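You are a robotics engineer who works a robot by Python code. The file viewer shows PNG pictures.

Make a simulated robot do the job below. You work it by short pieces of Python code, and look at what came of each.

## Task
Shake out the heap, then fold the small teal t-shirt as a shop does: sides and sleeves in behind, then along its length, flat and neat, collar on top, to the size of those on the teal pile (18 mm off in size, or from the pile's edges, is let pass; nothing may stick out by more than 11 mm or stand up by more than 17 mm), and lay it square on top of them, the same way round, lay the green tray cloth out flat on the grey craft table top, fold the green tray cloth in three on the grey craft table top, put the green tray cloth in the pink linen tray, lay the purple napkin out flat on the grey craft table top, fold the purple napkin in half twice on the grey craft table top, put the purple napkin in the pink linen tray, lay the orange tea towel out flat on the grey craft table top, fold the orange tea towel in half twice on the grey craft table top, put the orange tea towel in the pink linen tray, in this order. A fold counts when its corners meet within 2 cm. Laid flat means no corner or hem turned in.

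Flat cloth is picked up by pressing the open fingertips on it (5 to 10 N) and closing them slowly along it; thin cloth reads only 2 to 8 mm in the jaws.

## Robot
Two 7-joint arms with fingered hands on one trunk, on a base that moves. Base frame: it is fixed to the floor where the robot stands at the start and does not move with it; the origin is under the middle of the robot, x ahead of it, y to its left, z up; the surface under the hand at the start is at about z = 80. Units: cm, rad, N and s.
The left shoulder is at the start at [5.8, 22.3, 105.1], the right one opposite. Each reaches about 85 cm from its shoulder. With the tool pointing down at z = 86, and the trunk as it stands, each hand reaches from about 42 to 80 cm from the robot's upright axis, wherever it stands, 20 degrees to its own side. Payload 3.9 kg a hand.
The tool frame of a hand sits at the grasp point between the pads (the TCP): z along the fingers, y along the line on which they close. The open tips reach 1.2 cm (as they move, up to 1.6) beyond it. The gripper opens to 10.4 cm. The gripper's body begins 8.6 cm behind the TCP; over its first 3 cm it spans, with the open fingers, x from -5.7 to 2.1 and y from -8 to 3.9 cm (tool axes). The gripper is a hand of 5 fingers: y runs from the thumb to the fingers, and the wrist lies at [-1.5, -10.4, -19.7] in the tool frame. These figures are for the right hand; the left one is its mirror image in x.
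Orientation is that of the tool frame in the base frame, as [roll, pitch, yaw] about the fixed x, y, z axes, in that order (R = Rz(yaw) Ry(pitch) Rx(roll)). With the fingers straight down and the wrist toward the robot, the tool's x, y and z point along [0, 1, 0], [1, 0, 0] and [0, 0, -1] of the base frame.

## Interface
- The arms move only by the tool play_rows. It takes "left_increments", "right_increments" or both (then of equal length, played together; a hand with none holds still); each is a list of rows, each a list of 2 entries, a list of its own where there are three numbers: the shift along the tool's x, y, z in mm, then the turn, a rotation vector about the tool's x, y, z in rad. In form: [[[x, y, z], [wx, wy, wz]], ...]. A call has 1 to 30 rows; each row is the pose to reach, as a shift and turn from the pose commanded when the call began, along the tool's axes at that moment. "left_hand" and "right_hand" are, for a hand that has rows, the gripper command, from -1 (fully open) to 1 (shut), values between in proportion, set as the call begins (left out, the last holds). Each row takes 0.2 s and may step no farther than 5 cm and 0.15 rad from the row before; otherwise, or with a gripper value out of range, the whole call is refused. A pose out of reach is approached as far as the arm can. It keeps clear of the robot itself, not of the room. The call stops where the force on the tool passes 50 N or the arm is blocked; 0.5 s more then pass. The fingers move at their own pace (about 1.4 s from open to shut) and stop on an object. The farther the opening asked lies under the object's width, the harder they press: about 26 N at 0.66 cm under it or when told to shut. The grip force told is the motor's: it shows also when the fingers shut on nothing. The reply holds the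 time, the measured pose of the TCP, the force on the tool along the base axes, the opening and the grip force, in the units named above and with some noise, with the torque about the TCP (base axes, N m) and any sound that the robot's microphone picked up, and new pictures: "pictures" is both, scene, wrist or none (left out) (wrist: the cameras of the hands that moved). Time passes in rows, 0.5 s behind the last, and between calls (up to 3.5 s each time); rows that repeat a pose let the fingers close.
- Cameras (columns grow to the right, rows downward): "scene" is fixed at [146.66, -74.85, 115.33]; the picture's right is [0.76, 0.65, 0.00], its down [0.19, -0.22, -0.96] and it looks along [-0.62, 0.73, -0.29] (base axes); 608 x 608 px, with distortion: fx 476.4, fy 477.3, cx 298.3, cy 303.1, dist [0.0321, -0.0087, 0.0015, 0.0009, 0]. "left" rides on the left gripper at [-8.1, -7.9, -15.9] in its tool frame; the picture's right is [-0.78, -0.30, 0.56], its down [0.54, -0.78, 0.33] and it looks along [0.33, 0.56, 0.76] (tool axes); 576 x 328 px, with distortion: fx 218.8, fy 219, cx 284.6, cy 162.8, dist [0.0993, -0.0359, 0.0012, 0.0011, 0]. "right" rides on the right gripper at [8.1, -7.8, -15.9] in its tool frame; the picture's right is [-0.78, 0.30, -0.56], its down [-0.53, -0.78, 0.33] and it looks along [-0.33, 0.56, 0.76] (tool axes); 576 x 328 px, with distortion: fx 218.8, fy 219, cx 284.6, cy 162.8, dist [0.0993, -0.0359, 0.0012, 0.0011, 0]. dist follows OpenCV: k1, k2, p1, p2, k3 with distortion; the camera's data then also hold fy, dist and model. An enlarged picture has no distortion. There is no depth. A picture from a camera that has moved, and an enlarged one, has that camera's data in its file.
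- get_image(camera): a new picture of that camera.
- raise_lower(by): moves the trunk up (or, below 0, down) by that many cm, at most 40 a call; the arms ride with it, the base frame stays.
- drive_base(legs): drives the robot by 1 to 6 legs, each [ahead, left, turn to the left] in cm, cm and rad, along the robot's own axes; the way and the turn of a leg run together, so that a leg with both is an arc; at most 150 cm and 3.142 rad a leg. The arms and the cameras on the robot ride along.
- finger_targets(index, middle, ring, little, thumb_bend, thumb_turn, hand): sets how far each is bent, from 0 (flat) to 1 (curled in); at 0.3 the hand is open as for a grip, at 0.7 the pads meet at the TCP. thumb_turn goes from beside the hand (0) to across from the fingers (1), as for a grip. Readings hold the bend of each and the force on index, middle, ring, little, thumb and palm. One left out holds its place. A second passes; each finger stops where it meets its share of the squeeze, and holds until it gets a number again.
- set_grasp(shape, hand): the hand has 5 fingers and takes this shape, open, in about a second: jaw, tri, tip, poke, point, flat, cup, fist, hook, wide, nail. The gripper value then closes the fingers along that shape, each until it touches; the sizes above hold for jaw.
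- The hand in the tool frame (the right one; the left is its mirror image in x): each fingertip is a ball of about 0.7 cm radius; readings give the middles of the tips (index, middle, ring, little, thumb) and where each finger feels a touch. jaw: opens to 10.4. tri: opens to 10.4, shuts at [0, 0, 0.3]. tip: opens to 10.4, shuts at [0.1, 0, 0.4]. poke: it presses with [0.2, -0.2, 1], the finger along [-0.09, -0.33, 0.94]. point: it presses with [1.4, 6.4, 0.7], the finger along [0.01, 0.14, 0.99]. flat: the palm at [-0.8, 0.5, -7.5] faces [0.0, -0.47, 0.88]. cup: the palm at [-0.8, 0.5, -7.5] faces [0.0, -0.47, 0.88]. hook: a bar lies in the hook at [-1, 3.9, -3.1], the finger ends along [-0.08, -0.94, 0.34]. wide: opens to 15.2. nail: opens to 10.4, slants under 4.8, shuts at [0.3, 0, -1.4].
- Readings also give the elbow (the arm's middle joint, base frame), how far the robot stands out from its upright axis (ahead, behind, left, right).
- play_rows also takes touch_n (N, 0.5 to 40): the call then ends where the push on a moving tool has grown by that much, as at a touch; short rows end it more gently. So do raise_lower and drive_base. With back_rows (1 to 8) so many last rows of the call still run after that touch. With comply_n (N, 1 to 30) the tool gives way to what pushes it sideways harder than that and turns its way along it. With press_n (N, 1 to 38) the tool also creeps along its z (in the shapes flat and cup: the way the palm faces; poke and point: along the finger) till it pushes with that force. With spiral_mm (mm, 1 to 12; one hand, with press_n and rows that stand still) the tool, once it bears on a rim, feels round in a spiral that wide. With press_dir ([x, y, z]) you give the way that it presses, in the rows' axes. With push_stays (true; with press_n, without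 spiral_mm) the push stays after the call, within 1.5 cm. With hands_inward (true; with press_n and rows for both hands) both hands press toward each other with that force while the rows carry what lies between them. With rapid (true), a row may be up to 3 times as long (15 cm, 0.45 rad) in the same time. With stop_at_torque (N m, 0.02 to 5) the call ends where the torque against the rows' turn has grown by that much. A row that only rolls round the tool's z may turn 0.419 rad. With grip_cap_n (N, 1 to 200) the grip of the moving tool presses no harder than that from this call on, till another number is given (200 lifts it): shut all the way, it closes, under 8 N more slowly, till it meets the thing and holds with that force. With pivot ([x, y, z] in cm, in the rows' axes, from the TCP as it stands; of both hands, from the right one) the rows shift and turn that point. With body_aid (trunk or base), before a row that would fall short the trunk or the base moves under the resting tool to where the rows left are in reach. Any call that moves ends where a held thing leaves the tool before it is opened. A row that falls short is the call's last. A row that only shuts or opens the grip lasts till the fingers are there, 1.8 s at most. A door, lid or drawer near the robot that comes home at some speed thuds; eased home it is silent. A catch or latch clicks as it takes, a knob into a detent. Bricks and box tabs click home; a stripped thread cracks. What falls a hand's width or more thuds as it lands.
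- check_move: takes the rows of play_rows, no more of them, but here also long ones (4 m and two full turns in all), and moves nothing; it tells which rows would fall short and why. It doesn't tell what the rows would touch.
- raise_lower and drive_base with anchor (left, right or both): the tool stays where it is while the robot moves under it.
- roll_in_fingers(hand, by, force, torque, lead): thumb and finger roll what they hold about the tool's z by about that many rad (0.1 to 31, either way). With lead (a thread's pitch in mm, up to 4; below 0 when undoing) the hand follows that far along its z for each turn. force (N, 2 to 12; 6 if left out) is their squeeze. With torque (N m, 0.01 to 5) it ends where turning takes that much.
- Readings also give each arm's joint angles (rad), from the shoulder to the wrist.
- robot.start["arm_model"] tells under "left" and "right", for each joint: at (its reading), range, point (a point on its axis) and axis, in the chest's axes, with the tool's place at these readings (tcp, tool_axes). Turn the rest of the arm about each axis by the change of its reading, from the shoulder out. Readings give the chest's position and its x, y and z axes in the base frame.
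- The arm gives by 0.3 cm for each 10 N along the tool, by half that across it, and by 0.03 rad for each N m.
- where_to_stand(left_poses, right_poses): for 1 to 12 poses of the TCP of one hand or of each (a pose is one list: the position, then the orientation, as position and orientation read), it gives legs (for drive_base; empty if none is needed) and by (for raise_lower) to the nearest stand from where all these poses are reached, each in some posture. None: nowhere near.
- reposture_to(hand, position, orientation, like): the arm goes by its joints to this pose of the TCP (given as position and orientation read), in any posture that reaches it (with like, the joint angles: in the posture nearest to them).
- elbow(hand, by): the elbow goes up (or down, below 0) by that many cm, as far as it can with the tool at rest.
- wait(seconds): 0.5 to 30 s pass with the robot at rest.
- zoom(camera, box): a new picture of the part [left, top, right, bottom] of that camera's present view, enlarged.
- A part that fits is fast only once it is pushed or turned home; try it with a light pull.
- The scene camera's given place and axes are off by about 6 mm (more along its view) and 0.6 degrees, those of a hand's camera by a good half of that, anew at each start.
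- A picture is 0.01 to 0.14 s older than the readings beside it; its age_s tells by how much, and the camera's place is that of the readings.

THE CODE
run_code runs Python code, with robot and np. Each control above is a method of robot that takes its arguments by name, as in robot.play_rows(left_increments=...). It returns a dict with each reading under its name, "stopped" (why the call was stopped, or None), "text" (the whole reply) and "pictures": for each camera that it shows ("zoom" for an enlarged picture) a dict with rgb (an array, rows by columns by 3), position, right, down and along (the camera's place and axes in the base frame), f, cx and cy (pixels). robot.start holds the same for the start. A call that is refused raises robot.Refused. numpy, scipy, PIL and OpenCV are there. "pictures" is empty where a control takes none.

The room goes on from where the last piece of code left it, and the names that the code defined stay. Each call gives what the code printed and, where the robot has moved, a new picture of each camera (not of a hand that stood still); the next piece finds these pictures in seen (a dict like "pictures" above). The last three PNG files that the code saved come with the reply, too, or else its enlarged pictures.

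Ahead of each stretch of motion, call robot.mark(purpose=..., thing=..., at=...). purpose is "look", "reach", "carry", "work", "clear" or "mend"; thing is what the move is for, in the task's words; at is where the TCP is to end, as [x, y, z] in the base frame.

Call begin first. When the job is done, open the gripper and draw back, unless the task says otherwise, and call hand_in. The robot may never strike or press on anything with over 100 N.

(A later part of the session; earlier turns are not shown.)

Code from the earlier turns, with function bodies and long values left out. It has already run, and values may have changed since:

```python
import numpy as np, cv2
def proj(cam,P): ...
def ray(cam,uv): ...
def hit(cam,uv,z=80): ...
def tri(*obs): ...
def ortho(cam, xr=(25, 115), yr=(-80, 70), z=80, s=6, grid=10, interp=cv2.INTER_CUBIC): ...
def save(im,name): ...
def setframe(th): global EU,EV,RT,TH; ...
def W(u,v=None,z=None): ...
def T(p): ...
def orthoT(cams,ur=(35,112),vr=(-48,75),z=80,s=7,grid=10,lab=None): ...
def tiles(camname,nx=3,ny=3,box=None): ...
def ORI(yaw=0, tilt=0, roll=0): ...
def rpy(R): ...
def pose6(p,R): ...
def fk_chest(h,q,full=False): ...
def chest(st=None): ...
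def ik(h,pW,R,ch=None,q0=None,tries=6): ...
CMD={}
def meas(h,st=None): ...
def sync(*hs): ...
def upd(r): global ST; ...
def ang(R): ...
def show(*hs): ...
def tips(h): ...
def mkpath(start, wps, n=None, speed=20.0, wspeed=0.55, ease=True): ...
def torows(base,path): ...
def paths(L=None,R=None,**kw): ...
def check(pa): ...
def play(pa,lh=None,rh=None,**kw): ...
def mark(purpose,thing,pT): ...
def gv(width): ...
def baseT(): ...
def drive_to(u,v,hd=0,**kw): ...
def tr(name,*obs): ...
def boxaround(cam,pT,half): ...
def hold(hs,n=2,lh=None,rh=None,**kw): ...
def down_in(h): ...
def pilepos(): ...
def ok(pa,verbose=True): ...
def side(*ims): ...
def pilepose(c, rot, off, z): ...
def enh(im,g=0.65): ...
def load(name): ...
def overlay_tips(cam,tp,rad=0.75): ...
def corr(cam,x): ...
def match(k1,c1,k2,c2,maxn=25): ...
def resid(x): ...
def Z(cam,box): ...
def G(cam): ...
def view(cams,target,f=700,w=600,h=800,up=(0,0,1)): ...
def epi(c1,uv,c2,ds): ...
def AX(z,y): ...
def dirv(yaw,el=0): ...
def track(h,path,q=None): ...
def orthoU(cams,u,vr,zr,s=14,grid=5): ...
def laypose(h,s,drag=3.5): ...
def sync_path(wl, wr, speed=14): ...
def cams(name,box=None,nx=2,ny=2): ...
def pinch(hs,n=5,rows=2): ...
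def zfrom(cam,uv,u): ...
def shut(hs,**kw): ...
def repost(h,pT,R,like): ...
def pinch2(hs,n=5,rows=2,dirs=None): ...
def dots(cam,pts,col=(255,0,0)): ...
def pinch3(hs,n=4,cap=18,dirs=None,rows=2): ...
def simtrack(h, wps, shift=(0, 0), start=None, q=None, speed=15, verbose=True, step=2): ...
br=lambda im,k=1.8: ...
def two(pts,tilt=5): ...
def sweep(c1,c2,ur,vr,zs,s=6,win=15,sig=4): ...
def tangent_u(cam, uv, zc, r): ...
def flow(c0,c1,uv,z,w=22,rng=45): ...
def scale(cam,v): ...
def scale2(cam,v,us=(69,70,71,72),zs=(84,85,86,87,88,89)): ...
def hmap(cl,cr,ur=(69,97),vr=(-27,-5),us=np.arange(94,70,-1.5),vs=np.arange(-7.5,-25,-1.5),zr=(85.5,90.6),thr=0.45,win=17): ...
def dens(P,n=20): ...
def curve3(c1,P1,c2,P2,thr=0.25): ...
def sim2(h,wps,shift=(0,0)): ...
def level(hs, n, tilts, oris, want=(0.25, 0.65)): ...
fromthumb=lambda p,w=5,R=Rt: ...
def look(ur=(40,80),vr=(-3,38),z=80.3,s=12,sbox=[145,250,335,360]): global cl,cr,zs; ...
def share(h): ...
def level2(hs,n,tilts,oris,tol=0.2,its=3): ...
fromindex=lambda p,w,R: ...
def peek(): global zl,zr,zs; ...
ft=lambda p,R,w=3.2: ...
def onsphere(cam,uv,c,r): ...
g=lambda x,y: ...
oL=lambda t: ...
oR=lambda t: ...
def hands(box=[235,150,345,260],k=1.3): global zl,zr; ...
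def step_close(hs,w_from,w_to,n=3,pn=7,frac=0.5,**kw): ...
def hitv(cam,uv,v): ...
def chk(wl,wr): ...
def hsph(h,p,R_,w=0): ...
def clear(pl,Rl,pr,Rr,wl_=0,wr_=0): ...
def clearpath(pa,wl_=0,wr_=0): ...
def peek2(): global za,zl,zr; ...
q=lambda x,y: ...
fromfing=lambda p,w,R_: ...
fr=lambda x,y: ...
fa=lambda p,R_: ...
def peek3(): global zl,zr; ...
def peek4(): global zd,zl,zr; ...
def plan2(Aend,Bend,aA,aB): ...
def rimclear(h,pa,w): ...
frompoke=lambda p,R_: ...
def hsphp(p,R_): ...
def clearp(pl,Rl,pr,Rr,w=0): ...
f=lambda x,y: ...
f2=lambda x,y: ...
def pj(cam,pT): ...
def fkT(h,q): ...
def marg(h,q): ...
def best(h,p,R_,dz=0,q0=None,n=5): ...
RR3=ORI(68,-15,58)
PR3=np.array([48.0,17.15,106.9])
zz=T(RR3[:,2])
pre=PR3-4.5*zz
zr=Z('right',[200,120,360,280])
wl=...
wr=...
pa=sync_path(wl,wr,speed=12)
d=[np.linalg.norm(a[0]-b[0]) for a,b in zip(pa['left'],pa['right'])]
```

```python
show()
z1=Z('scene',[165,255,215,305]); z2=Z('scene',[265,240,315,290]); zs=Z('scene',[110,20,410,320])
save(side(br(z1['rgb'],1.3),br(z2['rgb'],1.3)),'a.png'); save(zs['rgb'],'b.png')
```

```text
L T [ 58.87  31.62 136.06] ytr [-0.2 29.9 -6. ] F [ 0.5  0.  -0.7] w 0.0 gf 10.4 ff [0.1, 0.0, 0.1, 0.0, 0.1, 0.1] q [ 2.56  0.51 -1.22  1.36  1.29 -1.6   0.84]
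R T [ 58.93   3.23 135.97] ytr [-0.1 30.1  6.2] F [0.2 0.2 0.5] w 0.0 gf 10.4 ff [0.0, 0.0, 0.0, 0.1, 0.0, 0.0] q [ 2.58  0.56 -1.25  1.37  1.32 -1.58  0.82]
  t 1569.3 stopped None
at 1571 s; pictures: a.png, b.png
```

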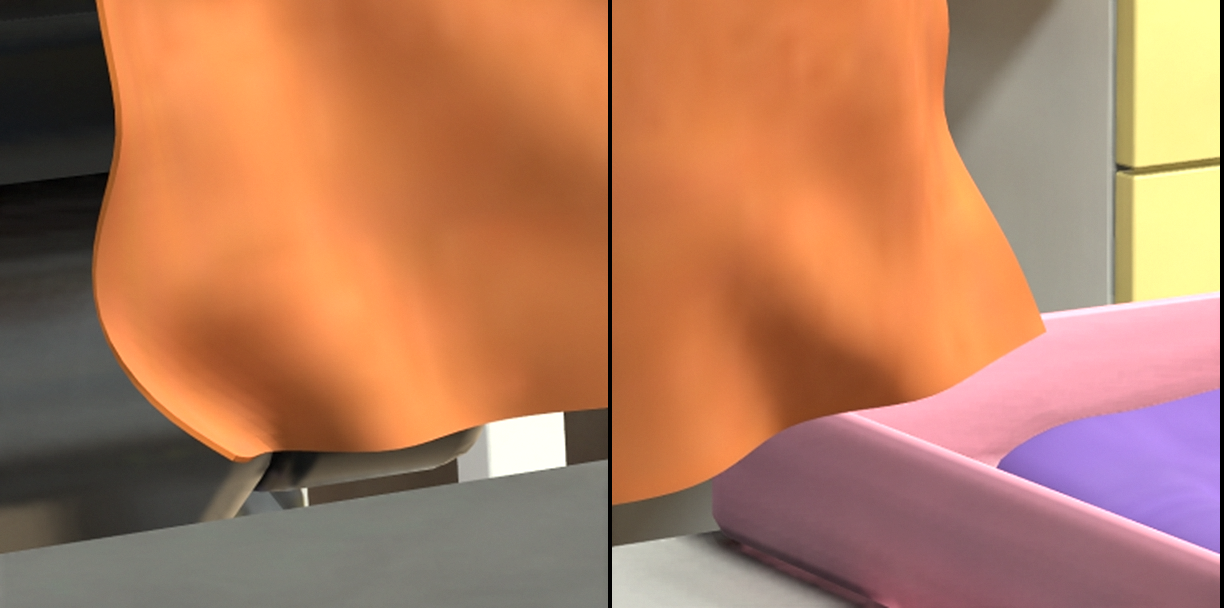

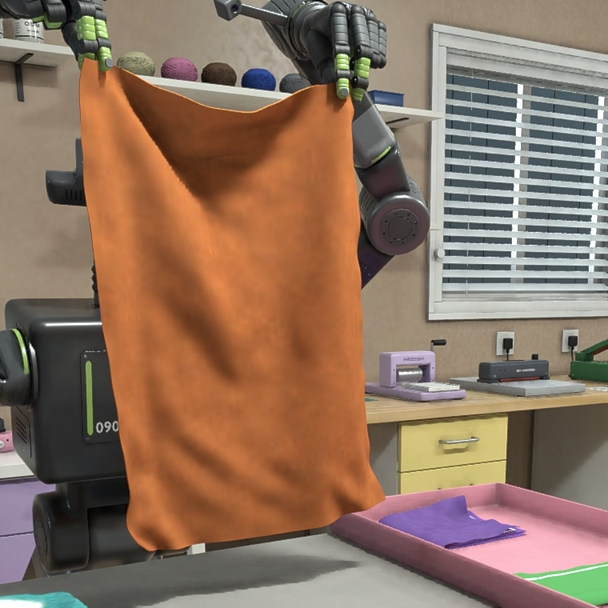

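```python
vc=17.5; hw=14.75
def both(u,z,tilt,roll=6,hw_=None,vc_=None):
    a=hw if hw_ is None else hw_; c_=vc if vc_ is None else vc_
    return (np.array([u,c_+a,z]),ORI(0,tilt,-roll)),(np.array([u,c_-a,z]),ORI(0,tilt,roll))
for uf in (90,92,93):
    wp=[both(78,133.5,46,8),both(uf,129,58,12),both(uf-2,125,57,12),both(uf-10,117,52,10),both(uf-21,106,42,8)]
    pa=sync_path([w[0] for w in wp],[w[1] for w in wp],speed=12); print(uf,sim2('left',[w[0] for w in wp])[:2],sim2('right',[w[1] for w in wp])[:2]); ok(pa)
c0=zfrom(zs,(150,550),59); c3=zfrom(zs,(384,497),60); print(c0,c3)
```

```text
90 (np.float64(0.0), array([ 1.77,  0.22, -1.31,  0.6 ,  0.47, -1.55,  0.54])) (np.float64(0.0), array([ 1.78,  0.28, -1.33,  0.63,  0.49, -1.53,  0.53]))
OK
92 (np.float64(0.09), array([ 1.63,  0.  , -1.31,  0.13,  0.44, -1.55,  0.04])) (np.float64(0.0), array([ 1.68,  0.1 , -1.33,  0.27,  0.47, -1.53,  0.14]))
OK
93 (np.float64(17.33), array([ 2.13, -0.05, -1.5 ,  0.05,  0.97, -1.55, -0.17])) (np.float64(17.53), array([ 2.13, -0.04, -1.33,  0.05, -0.78, -1.53, -0.25]))
left hand would fall short: row 15 (row 15: the arm is stretched; short by 1.5 cm and 0.017 rad; another posture of the arm reaches the last pose; with body_aid the robot looks for a place from which the rows are in reach)
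[59.    5.49 86.64] [60.   36.2  89.46]
at 1571 s; pictures: scene
```

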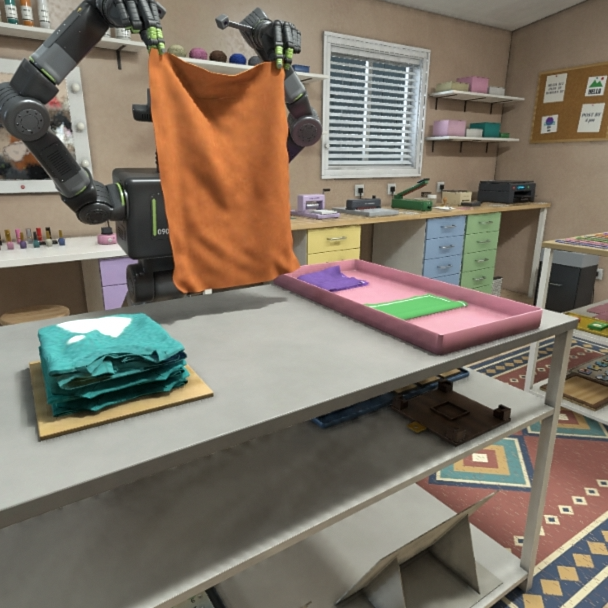

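```python
wp=[both(77,134,46,8),both(91,129.8,58,12)]
pa=sync_path([w[0] for w in wp],[w[1] for w in wp],speed=11)
if ok(pa):
    mark('carry','orange tea towel',wp[-1][1][0])
    play(pa); show()
    zs=Z('scene',[170,10,540,380]); save(zs['rgb'],'a.png')
```

```text
OK
L T [ 90.89  32.24 129.87] ytr [  0.2  58.  -12.2] F [-0.2  0.  -0.3] w 0.0 gf 10.4 ff [0.0, 0.1, 0.0, 0.0, 0.0, 0.1] q [ 2.13  0.17 -1.25  0.5   1.   -0.45  0.47]
R T [ 91.13   2.83 129.72] ytr [-0.5 58.1 12.2] F [-0.   0.4 -0.3] w 0.0 gf 10.6 ff [0.1, 0.1, 0.0, 0.0, 0.1, 0.1] q [ 2.14  0.23 -1.3   0.53  1.06 -0.43  0.46]
  t 1575.9 stopped None
at 1576 s; pictures: scene, right, left, a.png
```

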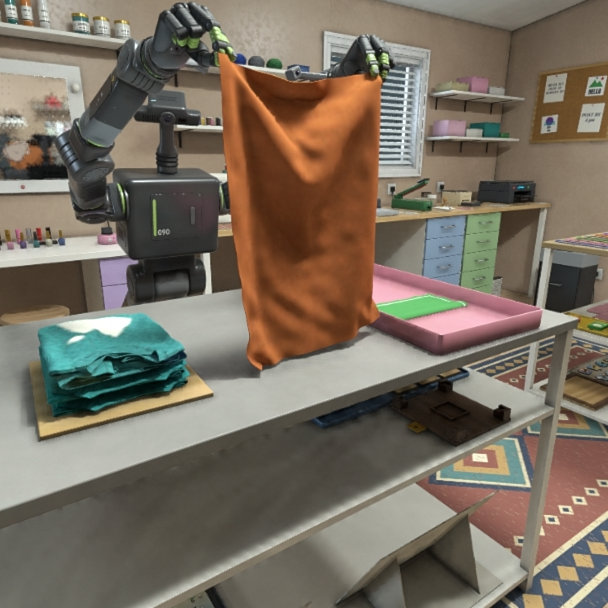

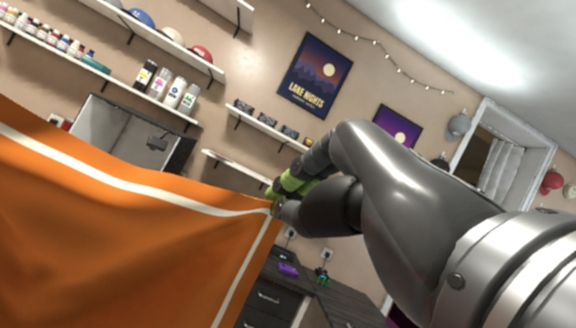

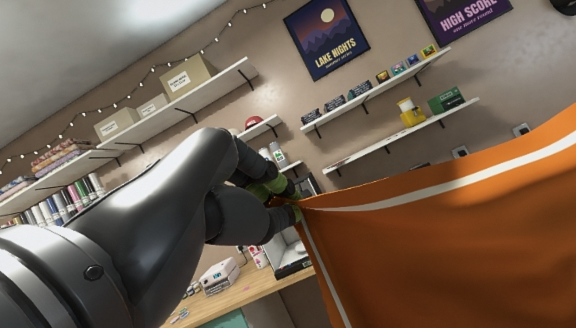

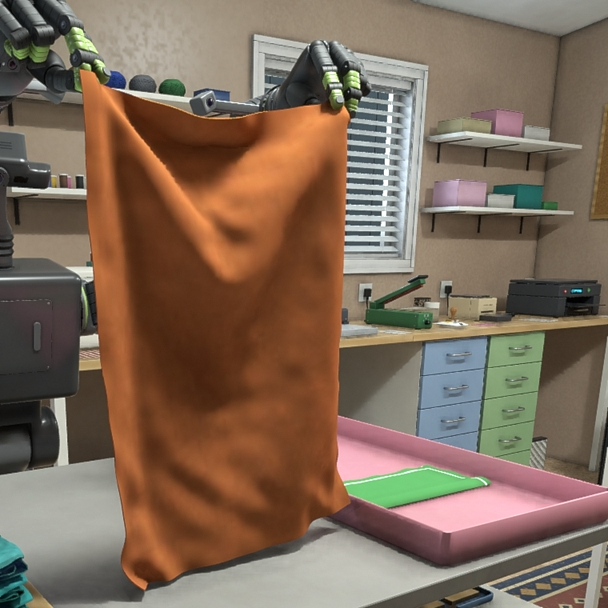

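```python
hw=15.15
wp=[both(89.5,126.8,57,12),both(84,121,55,11),both(76,113,48,9),both(68,105,42,8)]
pa=sync_path([w[0] for w in wp],[w[1] for w in wp],speed=9)
if ok(pa):
    mark('work','orange tea towel',wp[-1][1][0])
    play(pa); show()
    zs=Z('scene',[170,150,450,430]); save(zs['rgb'],'a.png')
    save(orthoT([zs],(60,105),(-8,42),80.3,s=12,grid=5),'b.png')
```

```text
OK
L T [ 68.05  32.56 105.25] ytr [-0.3 42.  -8. ] F [ 0.1 -0.9 -0.5] w 0.0 gf 10.1 ff [0.0, 0.0, 0.0, 0.1, 0.0, 0.0] q [ 1.81  0.85 -1.34  2.09  0.47 -1.2   1.36]
R T [ 68.02   2.26 105.03] ytr [-0.2 42.2  8.6] F [-0.1 -0.4  0.1] w 0.0 gf 10.4 ff [0.1, 0.0, 0.0, 0.1, 0.1, 0.2] q [ 1.82  0.92 -1.35  2.1   0.47 -1.15  1.36]
  t 1584.2 stopped None
at 1584 s; pictures: scene, right, left, a.png, b.png
```

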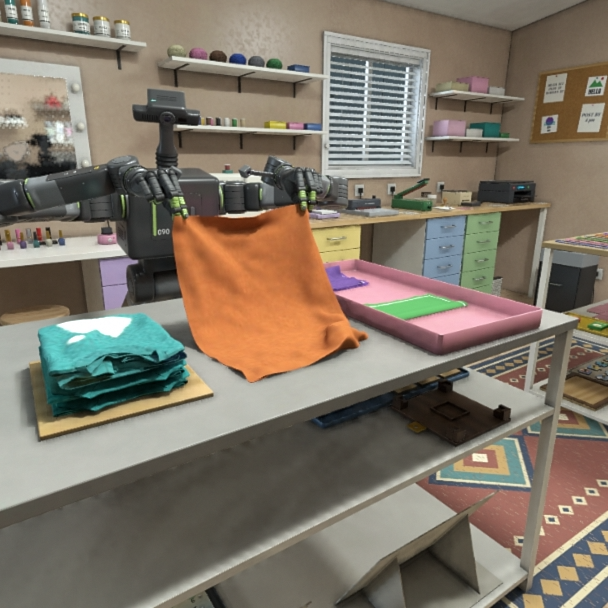

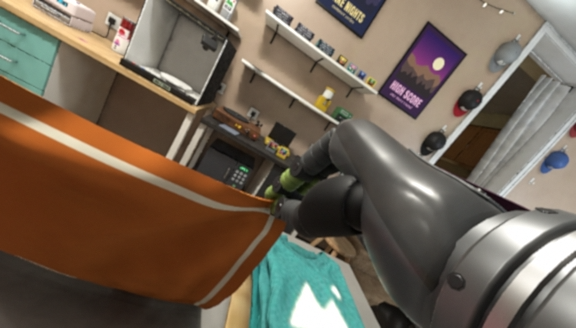

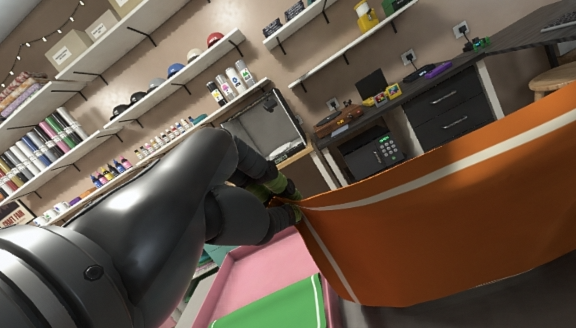

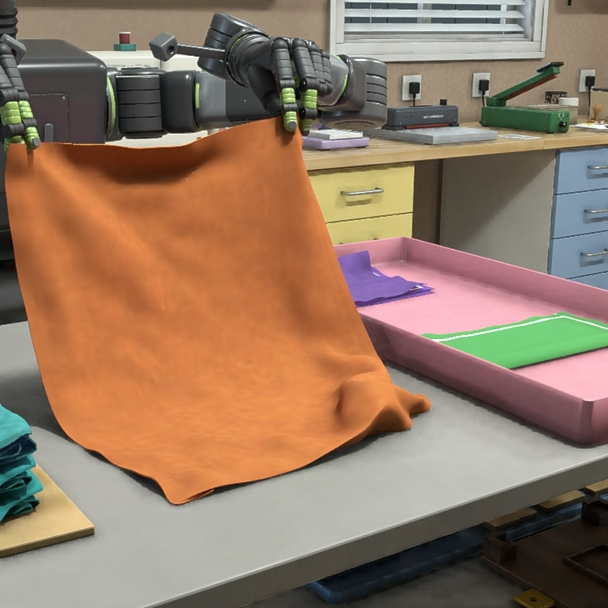

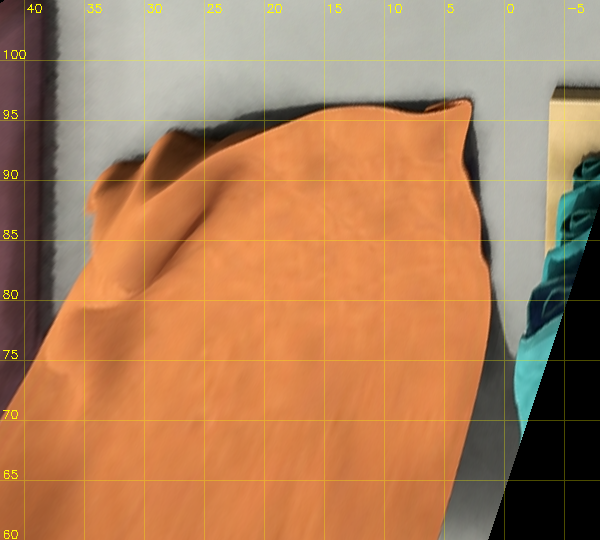

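```python
z1=Z('scene',[230,350,290,400]); z2=Z('scene',[305,305,375,365])
save(side(br(z1['rgb'],1.2),br(z2['rgb'],1.2)),'a.png')
```

```text
at 1585 s; pictures: a.png
```

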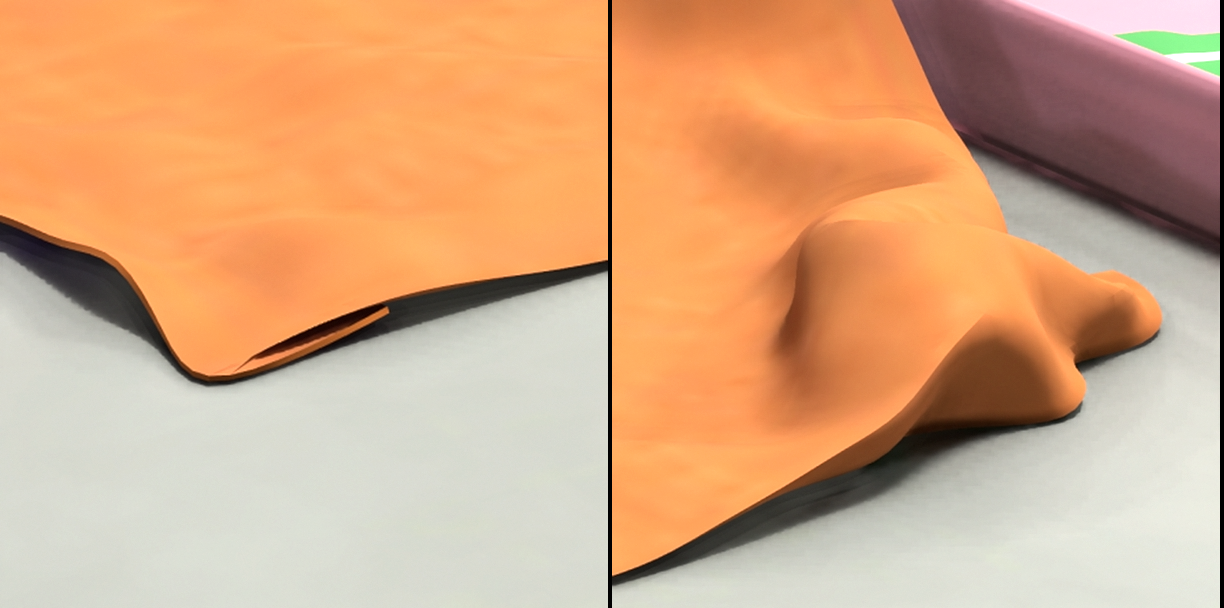

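```python
mark('work','orange tea towel',(60,2.3,105))
drive_to(-0.8,17.95); show()
zs=Z('scene',[170,150,450,430]); z1=Z('scene',[210,335,270,385]); z2=Z('scene',[290,295,360,355])
save(side(br(z1['rgb'],1.2),br(z2['rgb'],1.2)),'a.png'); save(orthoT([zs],(60,105),(-8,42),80.3,s=12,grid=5),'b.png')
```

```text
base [-1.   18.6   0.11] None
L T [ 59.99  32.35 104.98] ytr [-0.4 41.9 -7.9] F [-0.6 -0.1 -0.8] w 0.0 gf 10.6 ff [0.0, 0.0, 0.0, 0.0, 0.0, 0.0] q [ 1.81  0.85 -1.34  2.08  0.46 -1.2   1.36]
R T [ 59.99   2.23 104.88] ytr [-0.3 42.   8.3] F [ 0.5  1.1 -0.7] w 0.0 gf 10.7 ff [0.0, 0.0, 0.0, 0.0, 0.0, 0.1] q [ 1.82  0.92 -1.36  2.1   0.48 -1.15  1.36]
  t 1586.3 stopped None
at 1587 s; pictures: scene, right, left, a.png, b.png
```

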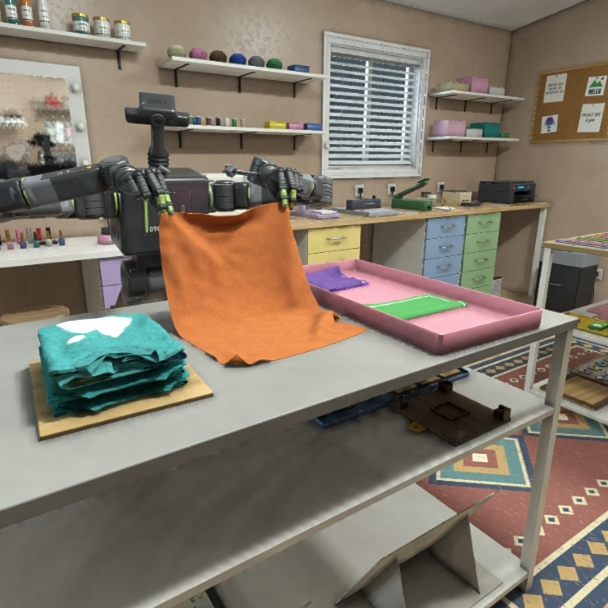

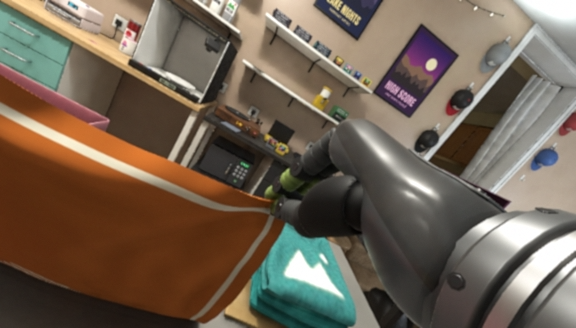

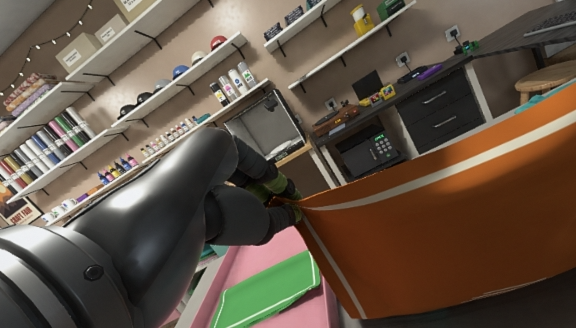

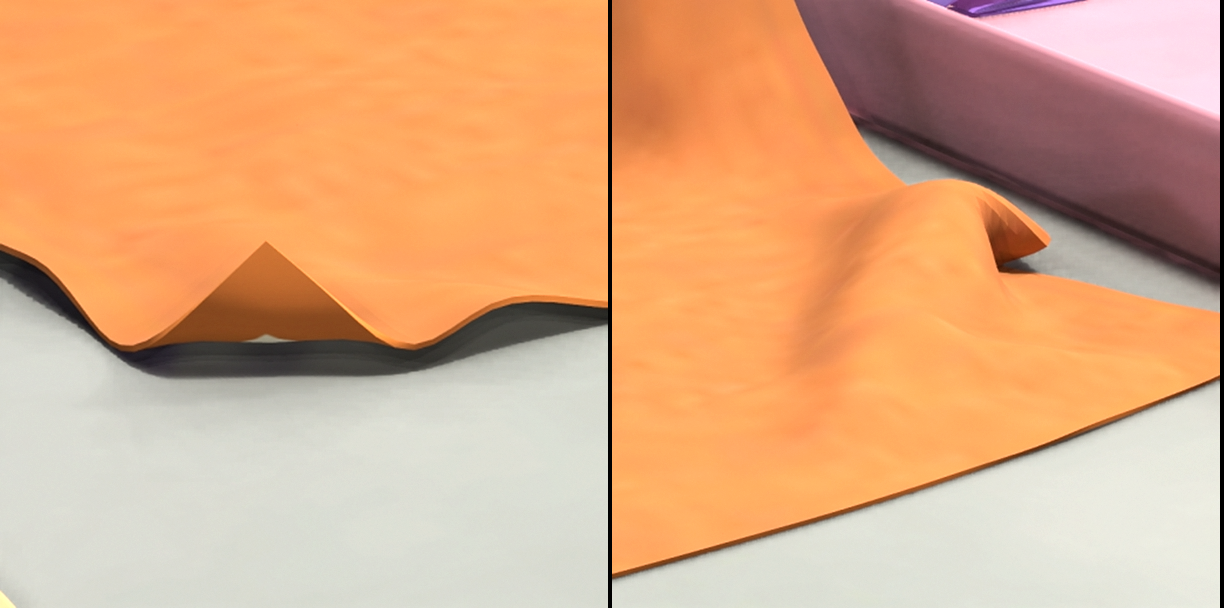

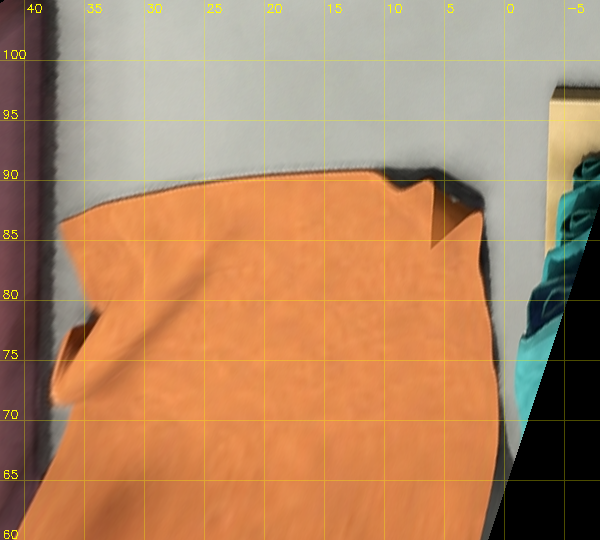

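```python
mark('work','orange tea towel',(43,2.3,82.3))
drive_to(-8,18,anchor='both'); show()
hw=15.2
wp=[both(55,98.5,36,7),both(49,90.5,30,5),both(44.6,84.6,26,3),both(43.0,82.4,25,2)]
print(sim2('left',[w[0] for w in wp])); print(sim2('right',[w[1] for w in wp]))
pa=sync_path([w[0] for w in wp],[w[1] for w in wp],speed=9)
if ok(pa):
    play(pa); show()
    look(ur=(35,95),vr=(-5,40),s=9,sbox=[130,230,390,400])
```

```text
base [-7.95 18.   -0.17] None
L T [ 60.34  32.31 104.98] ytr [-0.8 41.8 -8. ] F [ 0.3 -0.4 -0.8] w 0.0 gf 10.2 ff [0.0, 0.0, 0.0, 0.1, 0.1, 0.1] q [ 1.79  0.77 -1.35  1.81  0.46 -1.02  1.28]
R T [ 60.25   2.25 104.76] ytr [-0.4 42.   8.3] F [ 0.7 -0.1 -1. ] w 0.0 gf 10.3 ff [0.1, 0.0, 0.0, 0.1, 0.0, 0.0] q [ 1.78  0.79 -1.35  1.83  0.46 -1.02  1.29]
  t 1588.8 stopped None
(np.float64(0.0), array([ 1.44,  0.78, -1.57,  1.85,  0.19, -1.41,  1.29]), array([ 1.77,  0.9 , -1.36,  2.33,  0.46, -1.04,  1.56]), array([ 1.44,  0.9 , -1.57,  2.33,  0.19, -1.41,  1.56]), array([19., 65., 98.]))
(np.float64(0.0), array([ 1.44,  0.81, -1.57,  1.86,  0.19, -1.39,  1.3 ]), array([ 1.77,  0.93, -1.36,  2.33,  0.45, -1.03,  1.56]), array([ 1.44,  0.93, -1.57,  2.33,  0.19, -1.39,  1.56]), array([ 19., -29.,  98.]))
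OK
L T [42.98 32.59 82.35] ytr [ 0.4 25.1 -2. ] F [-0.3  0.7 -0.1] w 0.0 gf 11.4 ff [0.1, 0.0, 0.0, 0.0, 0.0, 0.0] q [ 1.44  0.9  -1.57  2.34  0.18 -1.42  1.57]
R T [42.97  2.45 82.5 ] ytr [ 0.  24.8  2.2] F [-0.7 -0.6  0.7] w 0.0 gf 10.4 ff [0.1, 0.1, 0.0, 0.0, 0.0, 0.1] q [ 1.45  0.92 -1.56  2.34  0.2  -1.39  1.56]
  t 1593.8 stopped None
at 1594 s; pictures: scene, right, left, b.png, c.png, a.png
```

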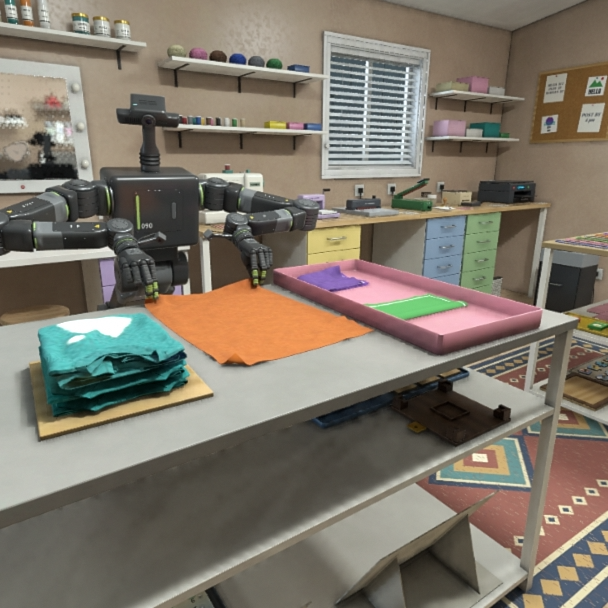

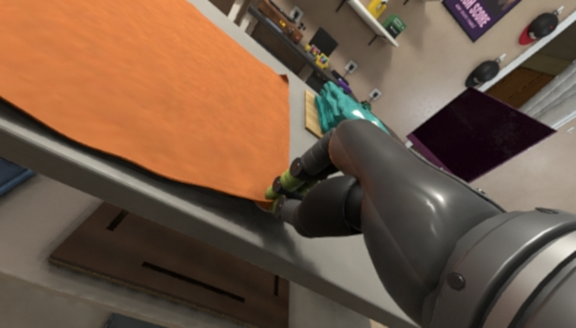

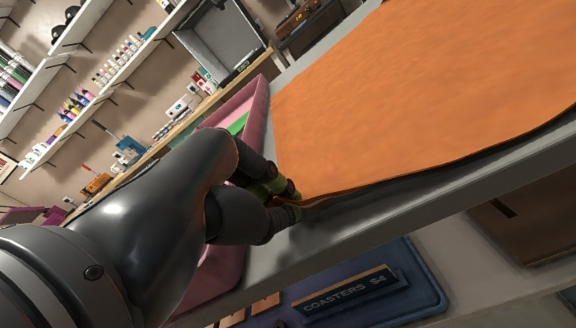

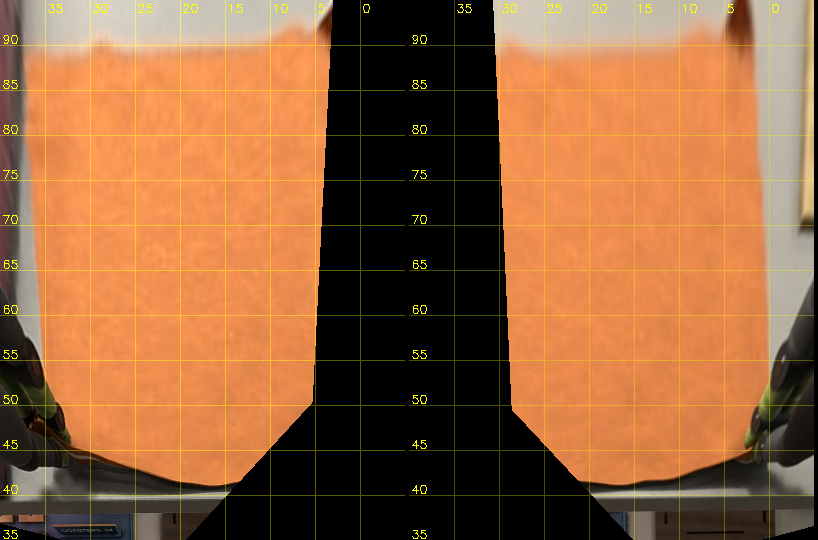

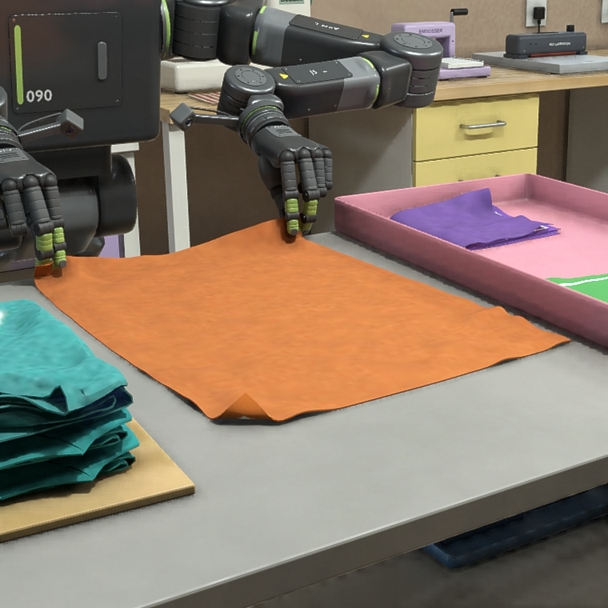

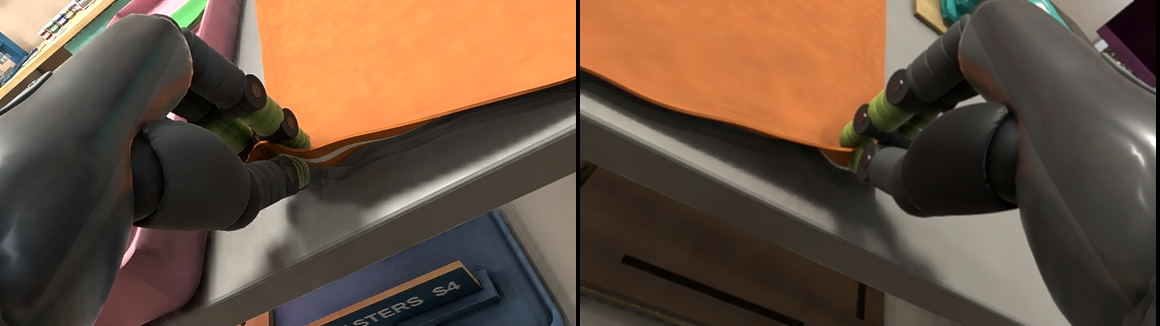

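```python
mark('clear','orange tea towel',(40,2.3,87))
wp=[both(41.6,82.9,25,2)]
pa=sync_path([w[0] for w in wp],[w[1] for w in wp],speed=2.5); print(len(pa['left'])); play(pa,lh=gv(3.4),rh=gv(3.4))
wp=[both(40.3,84.2,24,2),both(40.3,88,20,2)]
pa=sync_path([w[0] for w in wp],[w[1] for w in wp],speed=7)
if ok(pa): play(pa)
show(); look(ur=(35,95),vr=(-5,40),s=9,sbox=[130,230,390,400])
```

```text
4
OK
L T [40.29 32.52 87.88] ytr [ 0.2 20.4 -1.9] F [ 0.5 -0.3 -0.2] w 3.39 gf 0.1 ff [0.1, 0.0, 0.0, 0.0, 0.0, 0.0] q [ 1.58  0.91 -1.45  2.43  0.5  -1.54  1.5 ]
R T [40.23  2.2  87.89] ytr [-0.1 20.2  2.2] F [ 0.4 -1.1  0.4] w 3.36 gf 0.0 ff [0.0, 0.0, 0.0, 0.1, 0.1, 0.1] q [ 1.6   0.94 -1.46  2.44  0.51 -1.5   1.5 ]
  t 1597.2 stopped None
at 1597 s; pictures: scene, right, left, b.png, c.png, a.png
```

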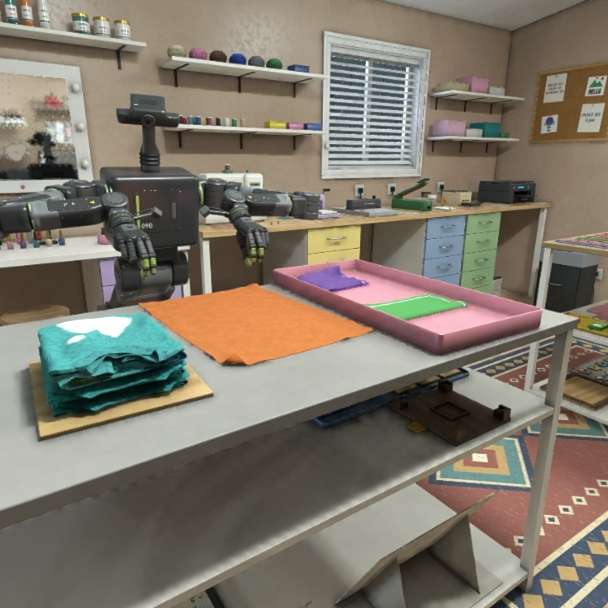

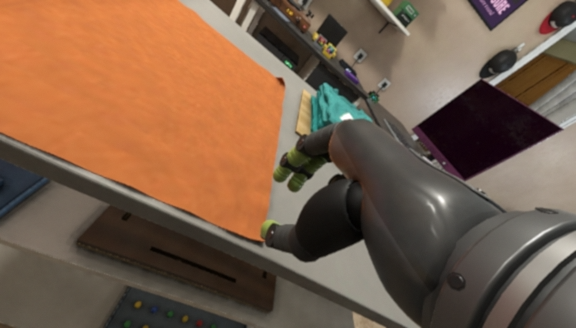

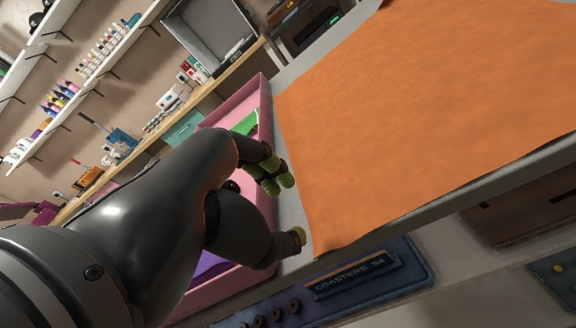

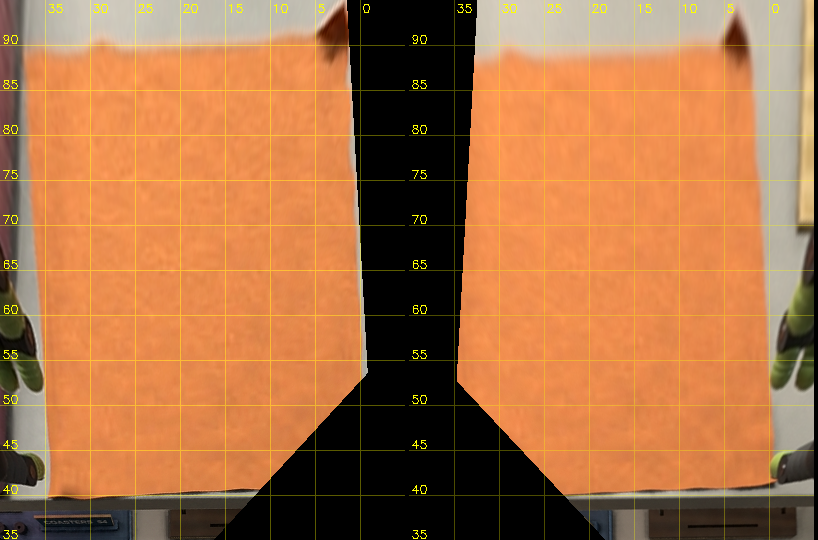

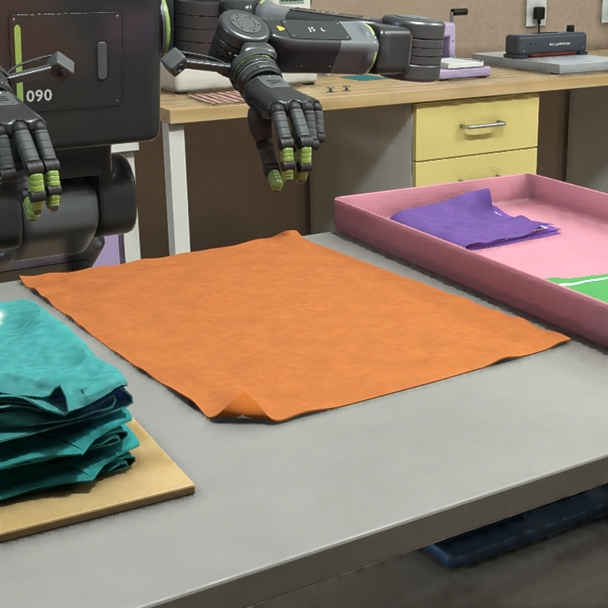

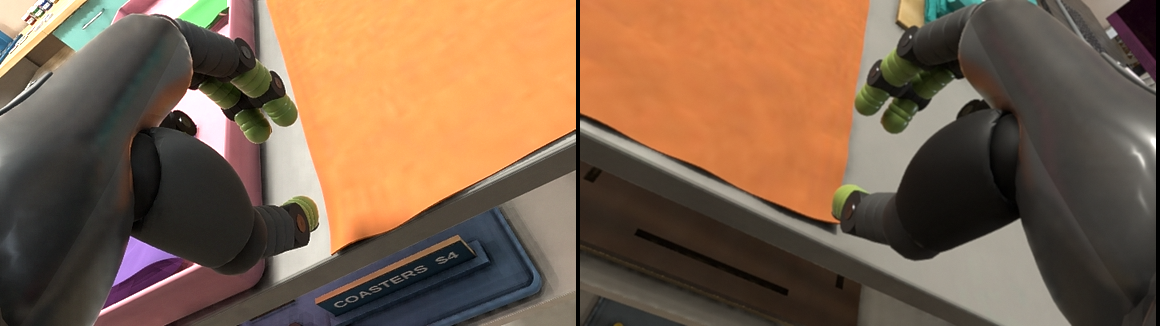

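```python
z1=Z('scene',[205,335,265,385]); z2=Z('right',[255,60,305,100]); z3=Z('left',[360,0,420,35])
save(side(br(z1['rgb'],1.2),br(z2['rgb'],1.1)),'a.png'); save(z3['rgb'],'b.png')
```

```text
at 1597 s; pictures: a.png, b.png
```

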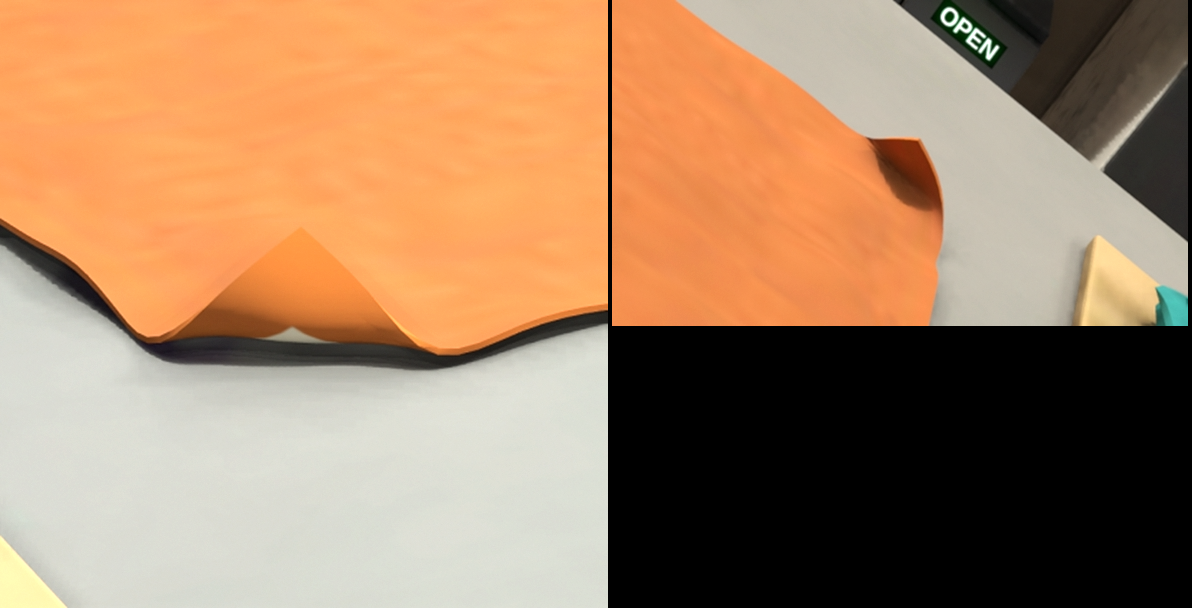

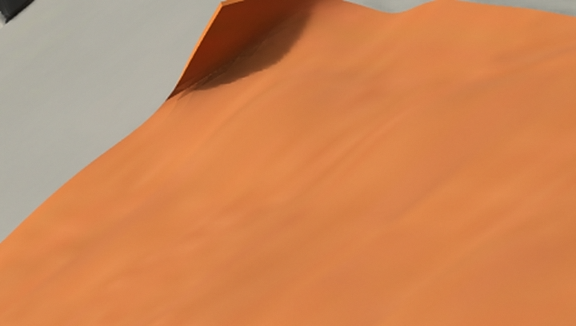

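```python
C0=tr('C0 tip',(z1,(301,228)),(z2,(919-612,139)))
for uv in [(150,341),(445,353)]: print(np.round(T(hit(z1,uv,80.4)),1))
print('far left',np.round(T(hit(zs,(570,339),80.3)),1))
Rp=ORI(-25,25,0)
for p in [(84,7,85),(89.5,2.5,81.5)]:
    print(sim2('right',[(np.array(p,float),Rp)],shift=(17,0)))
S,r_=hsph('right',(88.5,3,81.5),Rp,0); print(np.round(S[:14],1))
```

```text
C0 tip [87.78  4.18 82.18] [0.06 0.06]
[87.1  1.5 80.4]
[90.4  5.7 80.4]
far left [88.  37.4 80.3]
(np.float64(0.0), array([ 1.59,  0.22, -1.51,  1.14,  0.36, -1.52,  1.49]), array([ 1.61,  0.9 , -1.46,  2.37,  0.5 , -1.37,  1.51]), array([ 1.61,  0.22, -1.51,  1.14,  0.36, -1.37,  1.5 ]), array([ 47., -10., 100.]))
(np.float64(0.0), array([ 1.57,  0.16, -1.51,  0.79,  0.35, -1.49,  1.42]), array([ 1.59,  0.91, -1.46,  2.37,  0.5 , -1.08,  1.49]), array([ 1.57,  0.16, -1.51,  0.79,  0.35, -1.08,  1.42]), array([47., -8., 98.]))
[[89.5  3.4 81.5]
 [88.8  1.9 81.5]
 [88.   3.2 80.9]
 [90.2  3.1 83.4]
 [89.5  1.5 83.4]
 [90.5  3.1 86.3]
 [89.7  1.4 86.3]
 [87.8  0.3 85.6]
 [86.6 -0.8 86.1]
 [89.2  3.7 88.3]
 [88.   4.6 90.1]
 [87.1  2.8 90.1]
 [86.2  1.1 90. ]
 [85.1 -0.4 89.9]]
at 1597 s; pictures: none, as the robot has not moved
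```

```python
Rp=ORI(-12,16,-8)
A=np.array([85.0,6.4,81.55]); B=np.array([90.3,2.7,81.55])
mark('reach','orange tea towel',A)
drive_to(9.8,18); sync()
wr=[(np.array([74,6,88.]),ORI(-6,18,-3)),(np.array([82.5,7.6,84.]),Rp),(A,Rp)]
print(sim2('right',wr+[(B,Rp)]))
S,r_=hsph('right',B,Rp,0); print(np.round(S[:3],2), np.round((S[:,1]-r_)[S[:,2]-r_<89].min(),1))
pa=paths(R=wr,speed=14)
if ok(paths(R=wr+[(B,Rp)],speed=14)):
    play(pa,rh=1,grip_cap_n=10.5); show('right'); print(np.round(tips('right'),2))
    z1=Z('scene',[195,325,265,385]); z2=Z('right',[200,120,360,280]); save(side(br(z1['rgb'],1.2),br(z2['rgb'],1.1)),'a.png')
```

```text
base [ 9.86 18.08  0.34] None
(np.float64(0.0), array([ 1.6 ,  0.16, -1.53,  0.72,  0.52, -1.5 ,  1.04]), array([ 1.67,  0.91, -1.46,  2.37,  0.6 , -1.01,  1.48]), array([ 1.62,  0.16, -1.51,  0.72,  0.6 , -1.01,  1.04]), array([ 49.,  -7., 100.]))
[[91.24  3.26 81.3 ]
 [90.82  1.63 81.53]
 [89.71  2.78 81.07]] -2.1
OK
R T [85.04  6.57 81.88] ytr [-12.   16.3  -8.2] F [ 0.2 -0.1 -0.2] w 0.0 gf 10.7 ff [0.1, 0.0, 0.0, 0.1, 0.0, 0.1] q [ 1.61  0.25 -1.52  1.1   0.53 -1.24  1.22]
  t 1602.8 stopped None
[[85.73  7.16 81.53]
 [85.12  5.52 81.81]
 [82.53  5.55 88.36]
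 [81.93  4.54 88.98]
 [84.89  6.57 81.64]]
at 1603 s; pictures: scene, right, left, a.png
```

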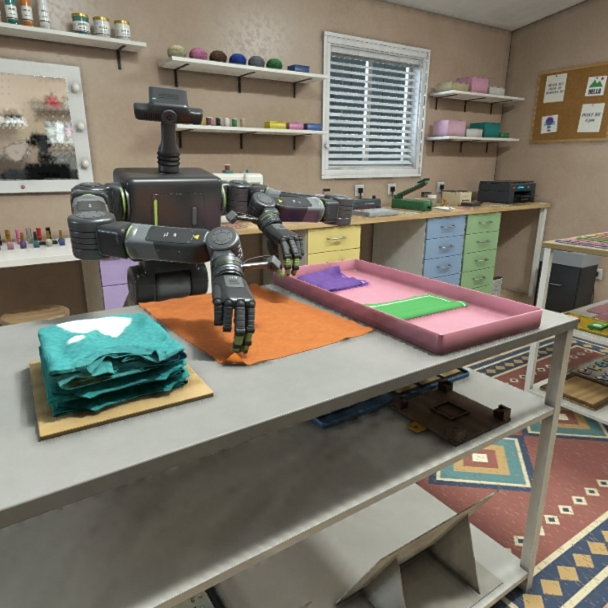

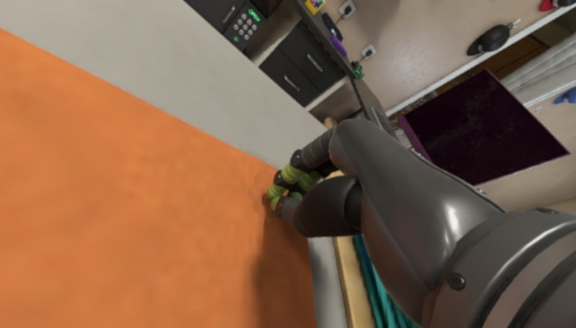

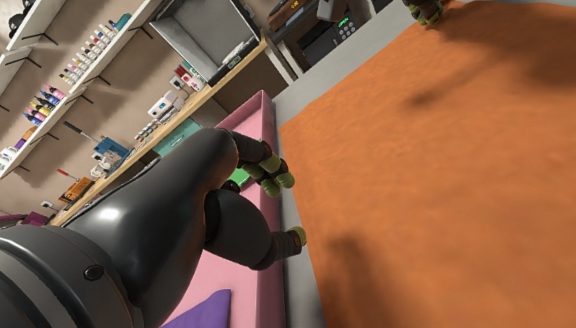

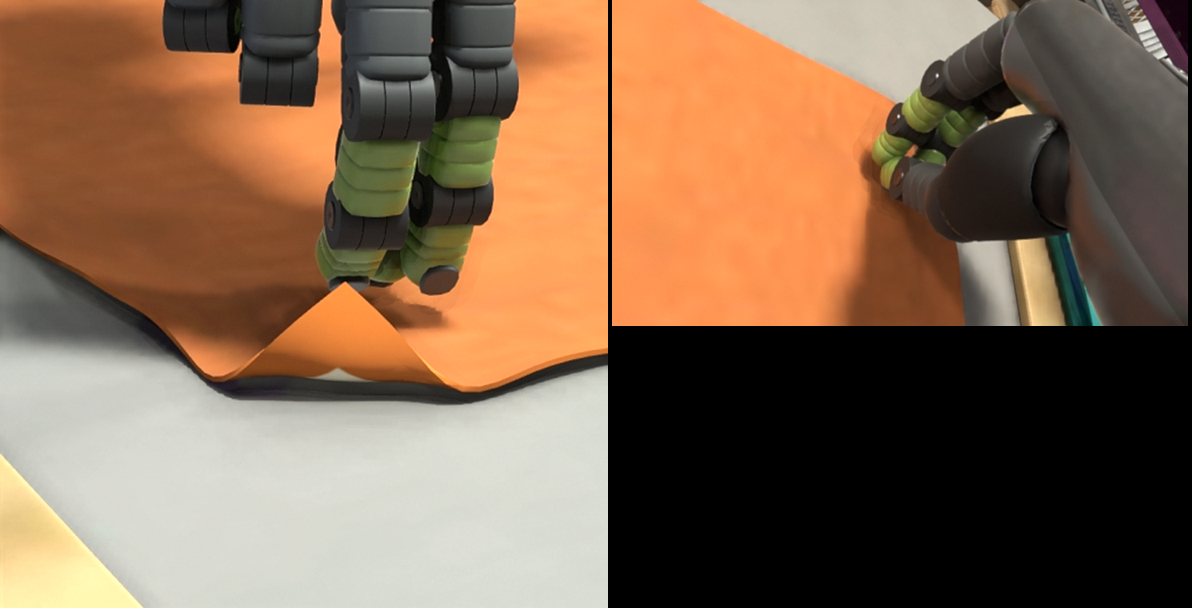

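```python
B=np.array([89.4,2.8,81.45]); mark('work','orange tea towel',B)
pa=paths(R=[(np.array([86.5,5.0,81.45]),Rp),(B,Rp)],speed=4); play(pa); show('right')
hold(['right'],5,press_n=6,press_dir=down_in('right')); show('right')
z1=Z('scene',[195,325,265,385])
p=T(CMD['right'][0]); pa=paths(R=[(p+np.array([0,0,2.5]),Rp),(np.array([84,5,88.]),Rp)],speed=9); play(pa)
z2=Z('scene',[195,325,265,385]); save(side(br(z1['rgb'],1.2),br(z2['rgb'],1.2)),'a.png')
```

```text
R T [89.28  2.84 81.67] ytr [-11.9  16.3  -8.1] F [-0.1  0.7  0.4] w 0.0 gf 10.5 ff [0.1, 0.0, 0.0, 0.0, 0.0, 0.0] q [ 1.61  0.21 -1.49  0.84  0.56 -1.07  1.08]
  t 1604.9 stopped None
R T [89.3   2.81 81.24] ytr [-12.   16.4  -7.9] F [-0.8  0.7  6.2] w 0.0 gf 10.6 ff [0.0, 0.0, 0.1, 0.0, 0.0, 0.0] q [ 1.6   0.2  -1.49  0.83  0.56 -1.06  1.08]
  t 1606.1 stopped None
at 1608 s; pictures: scene, right, a.png
```

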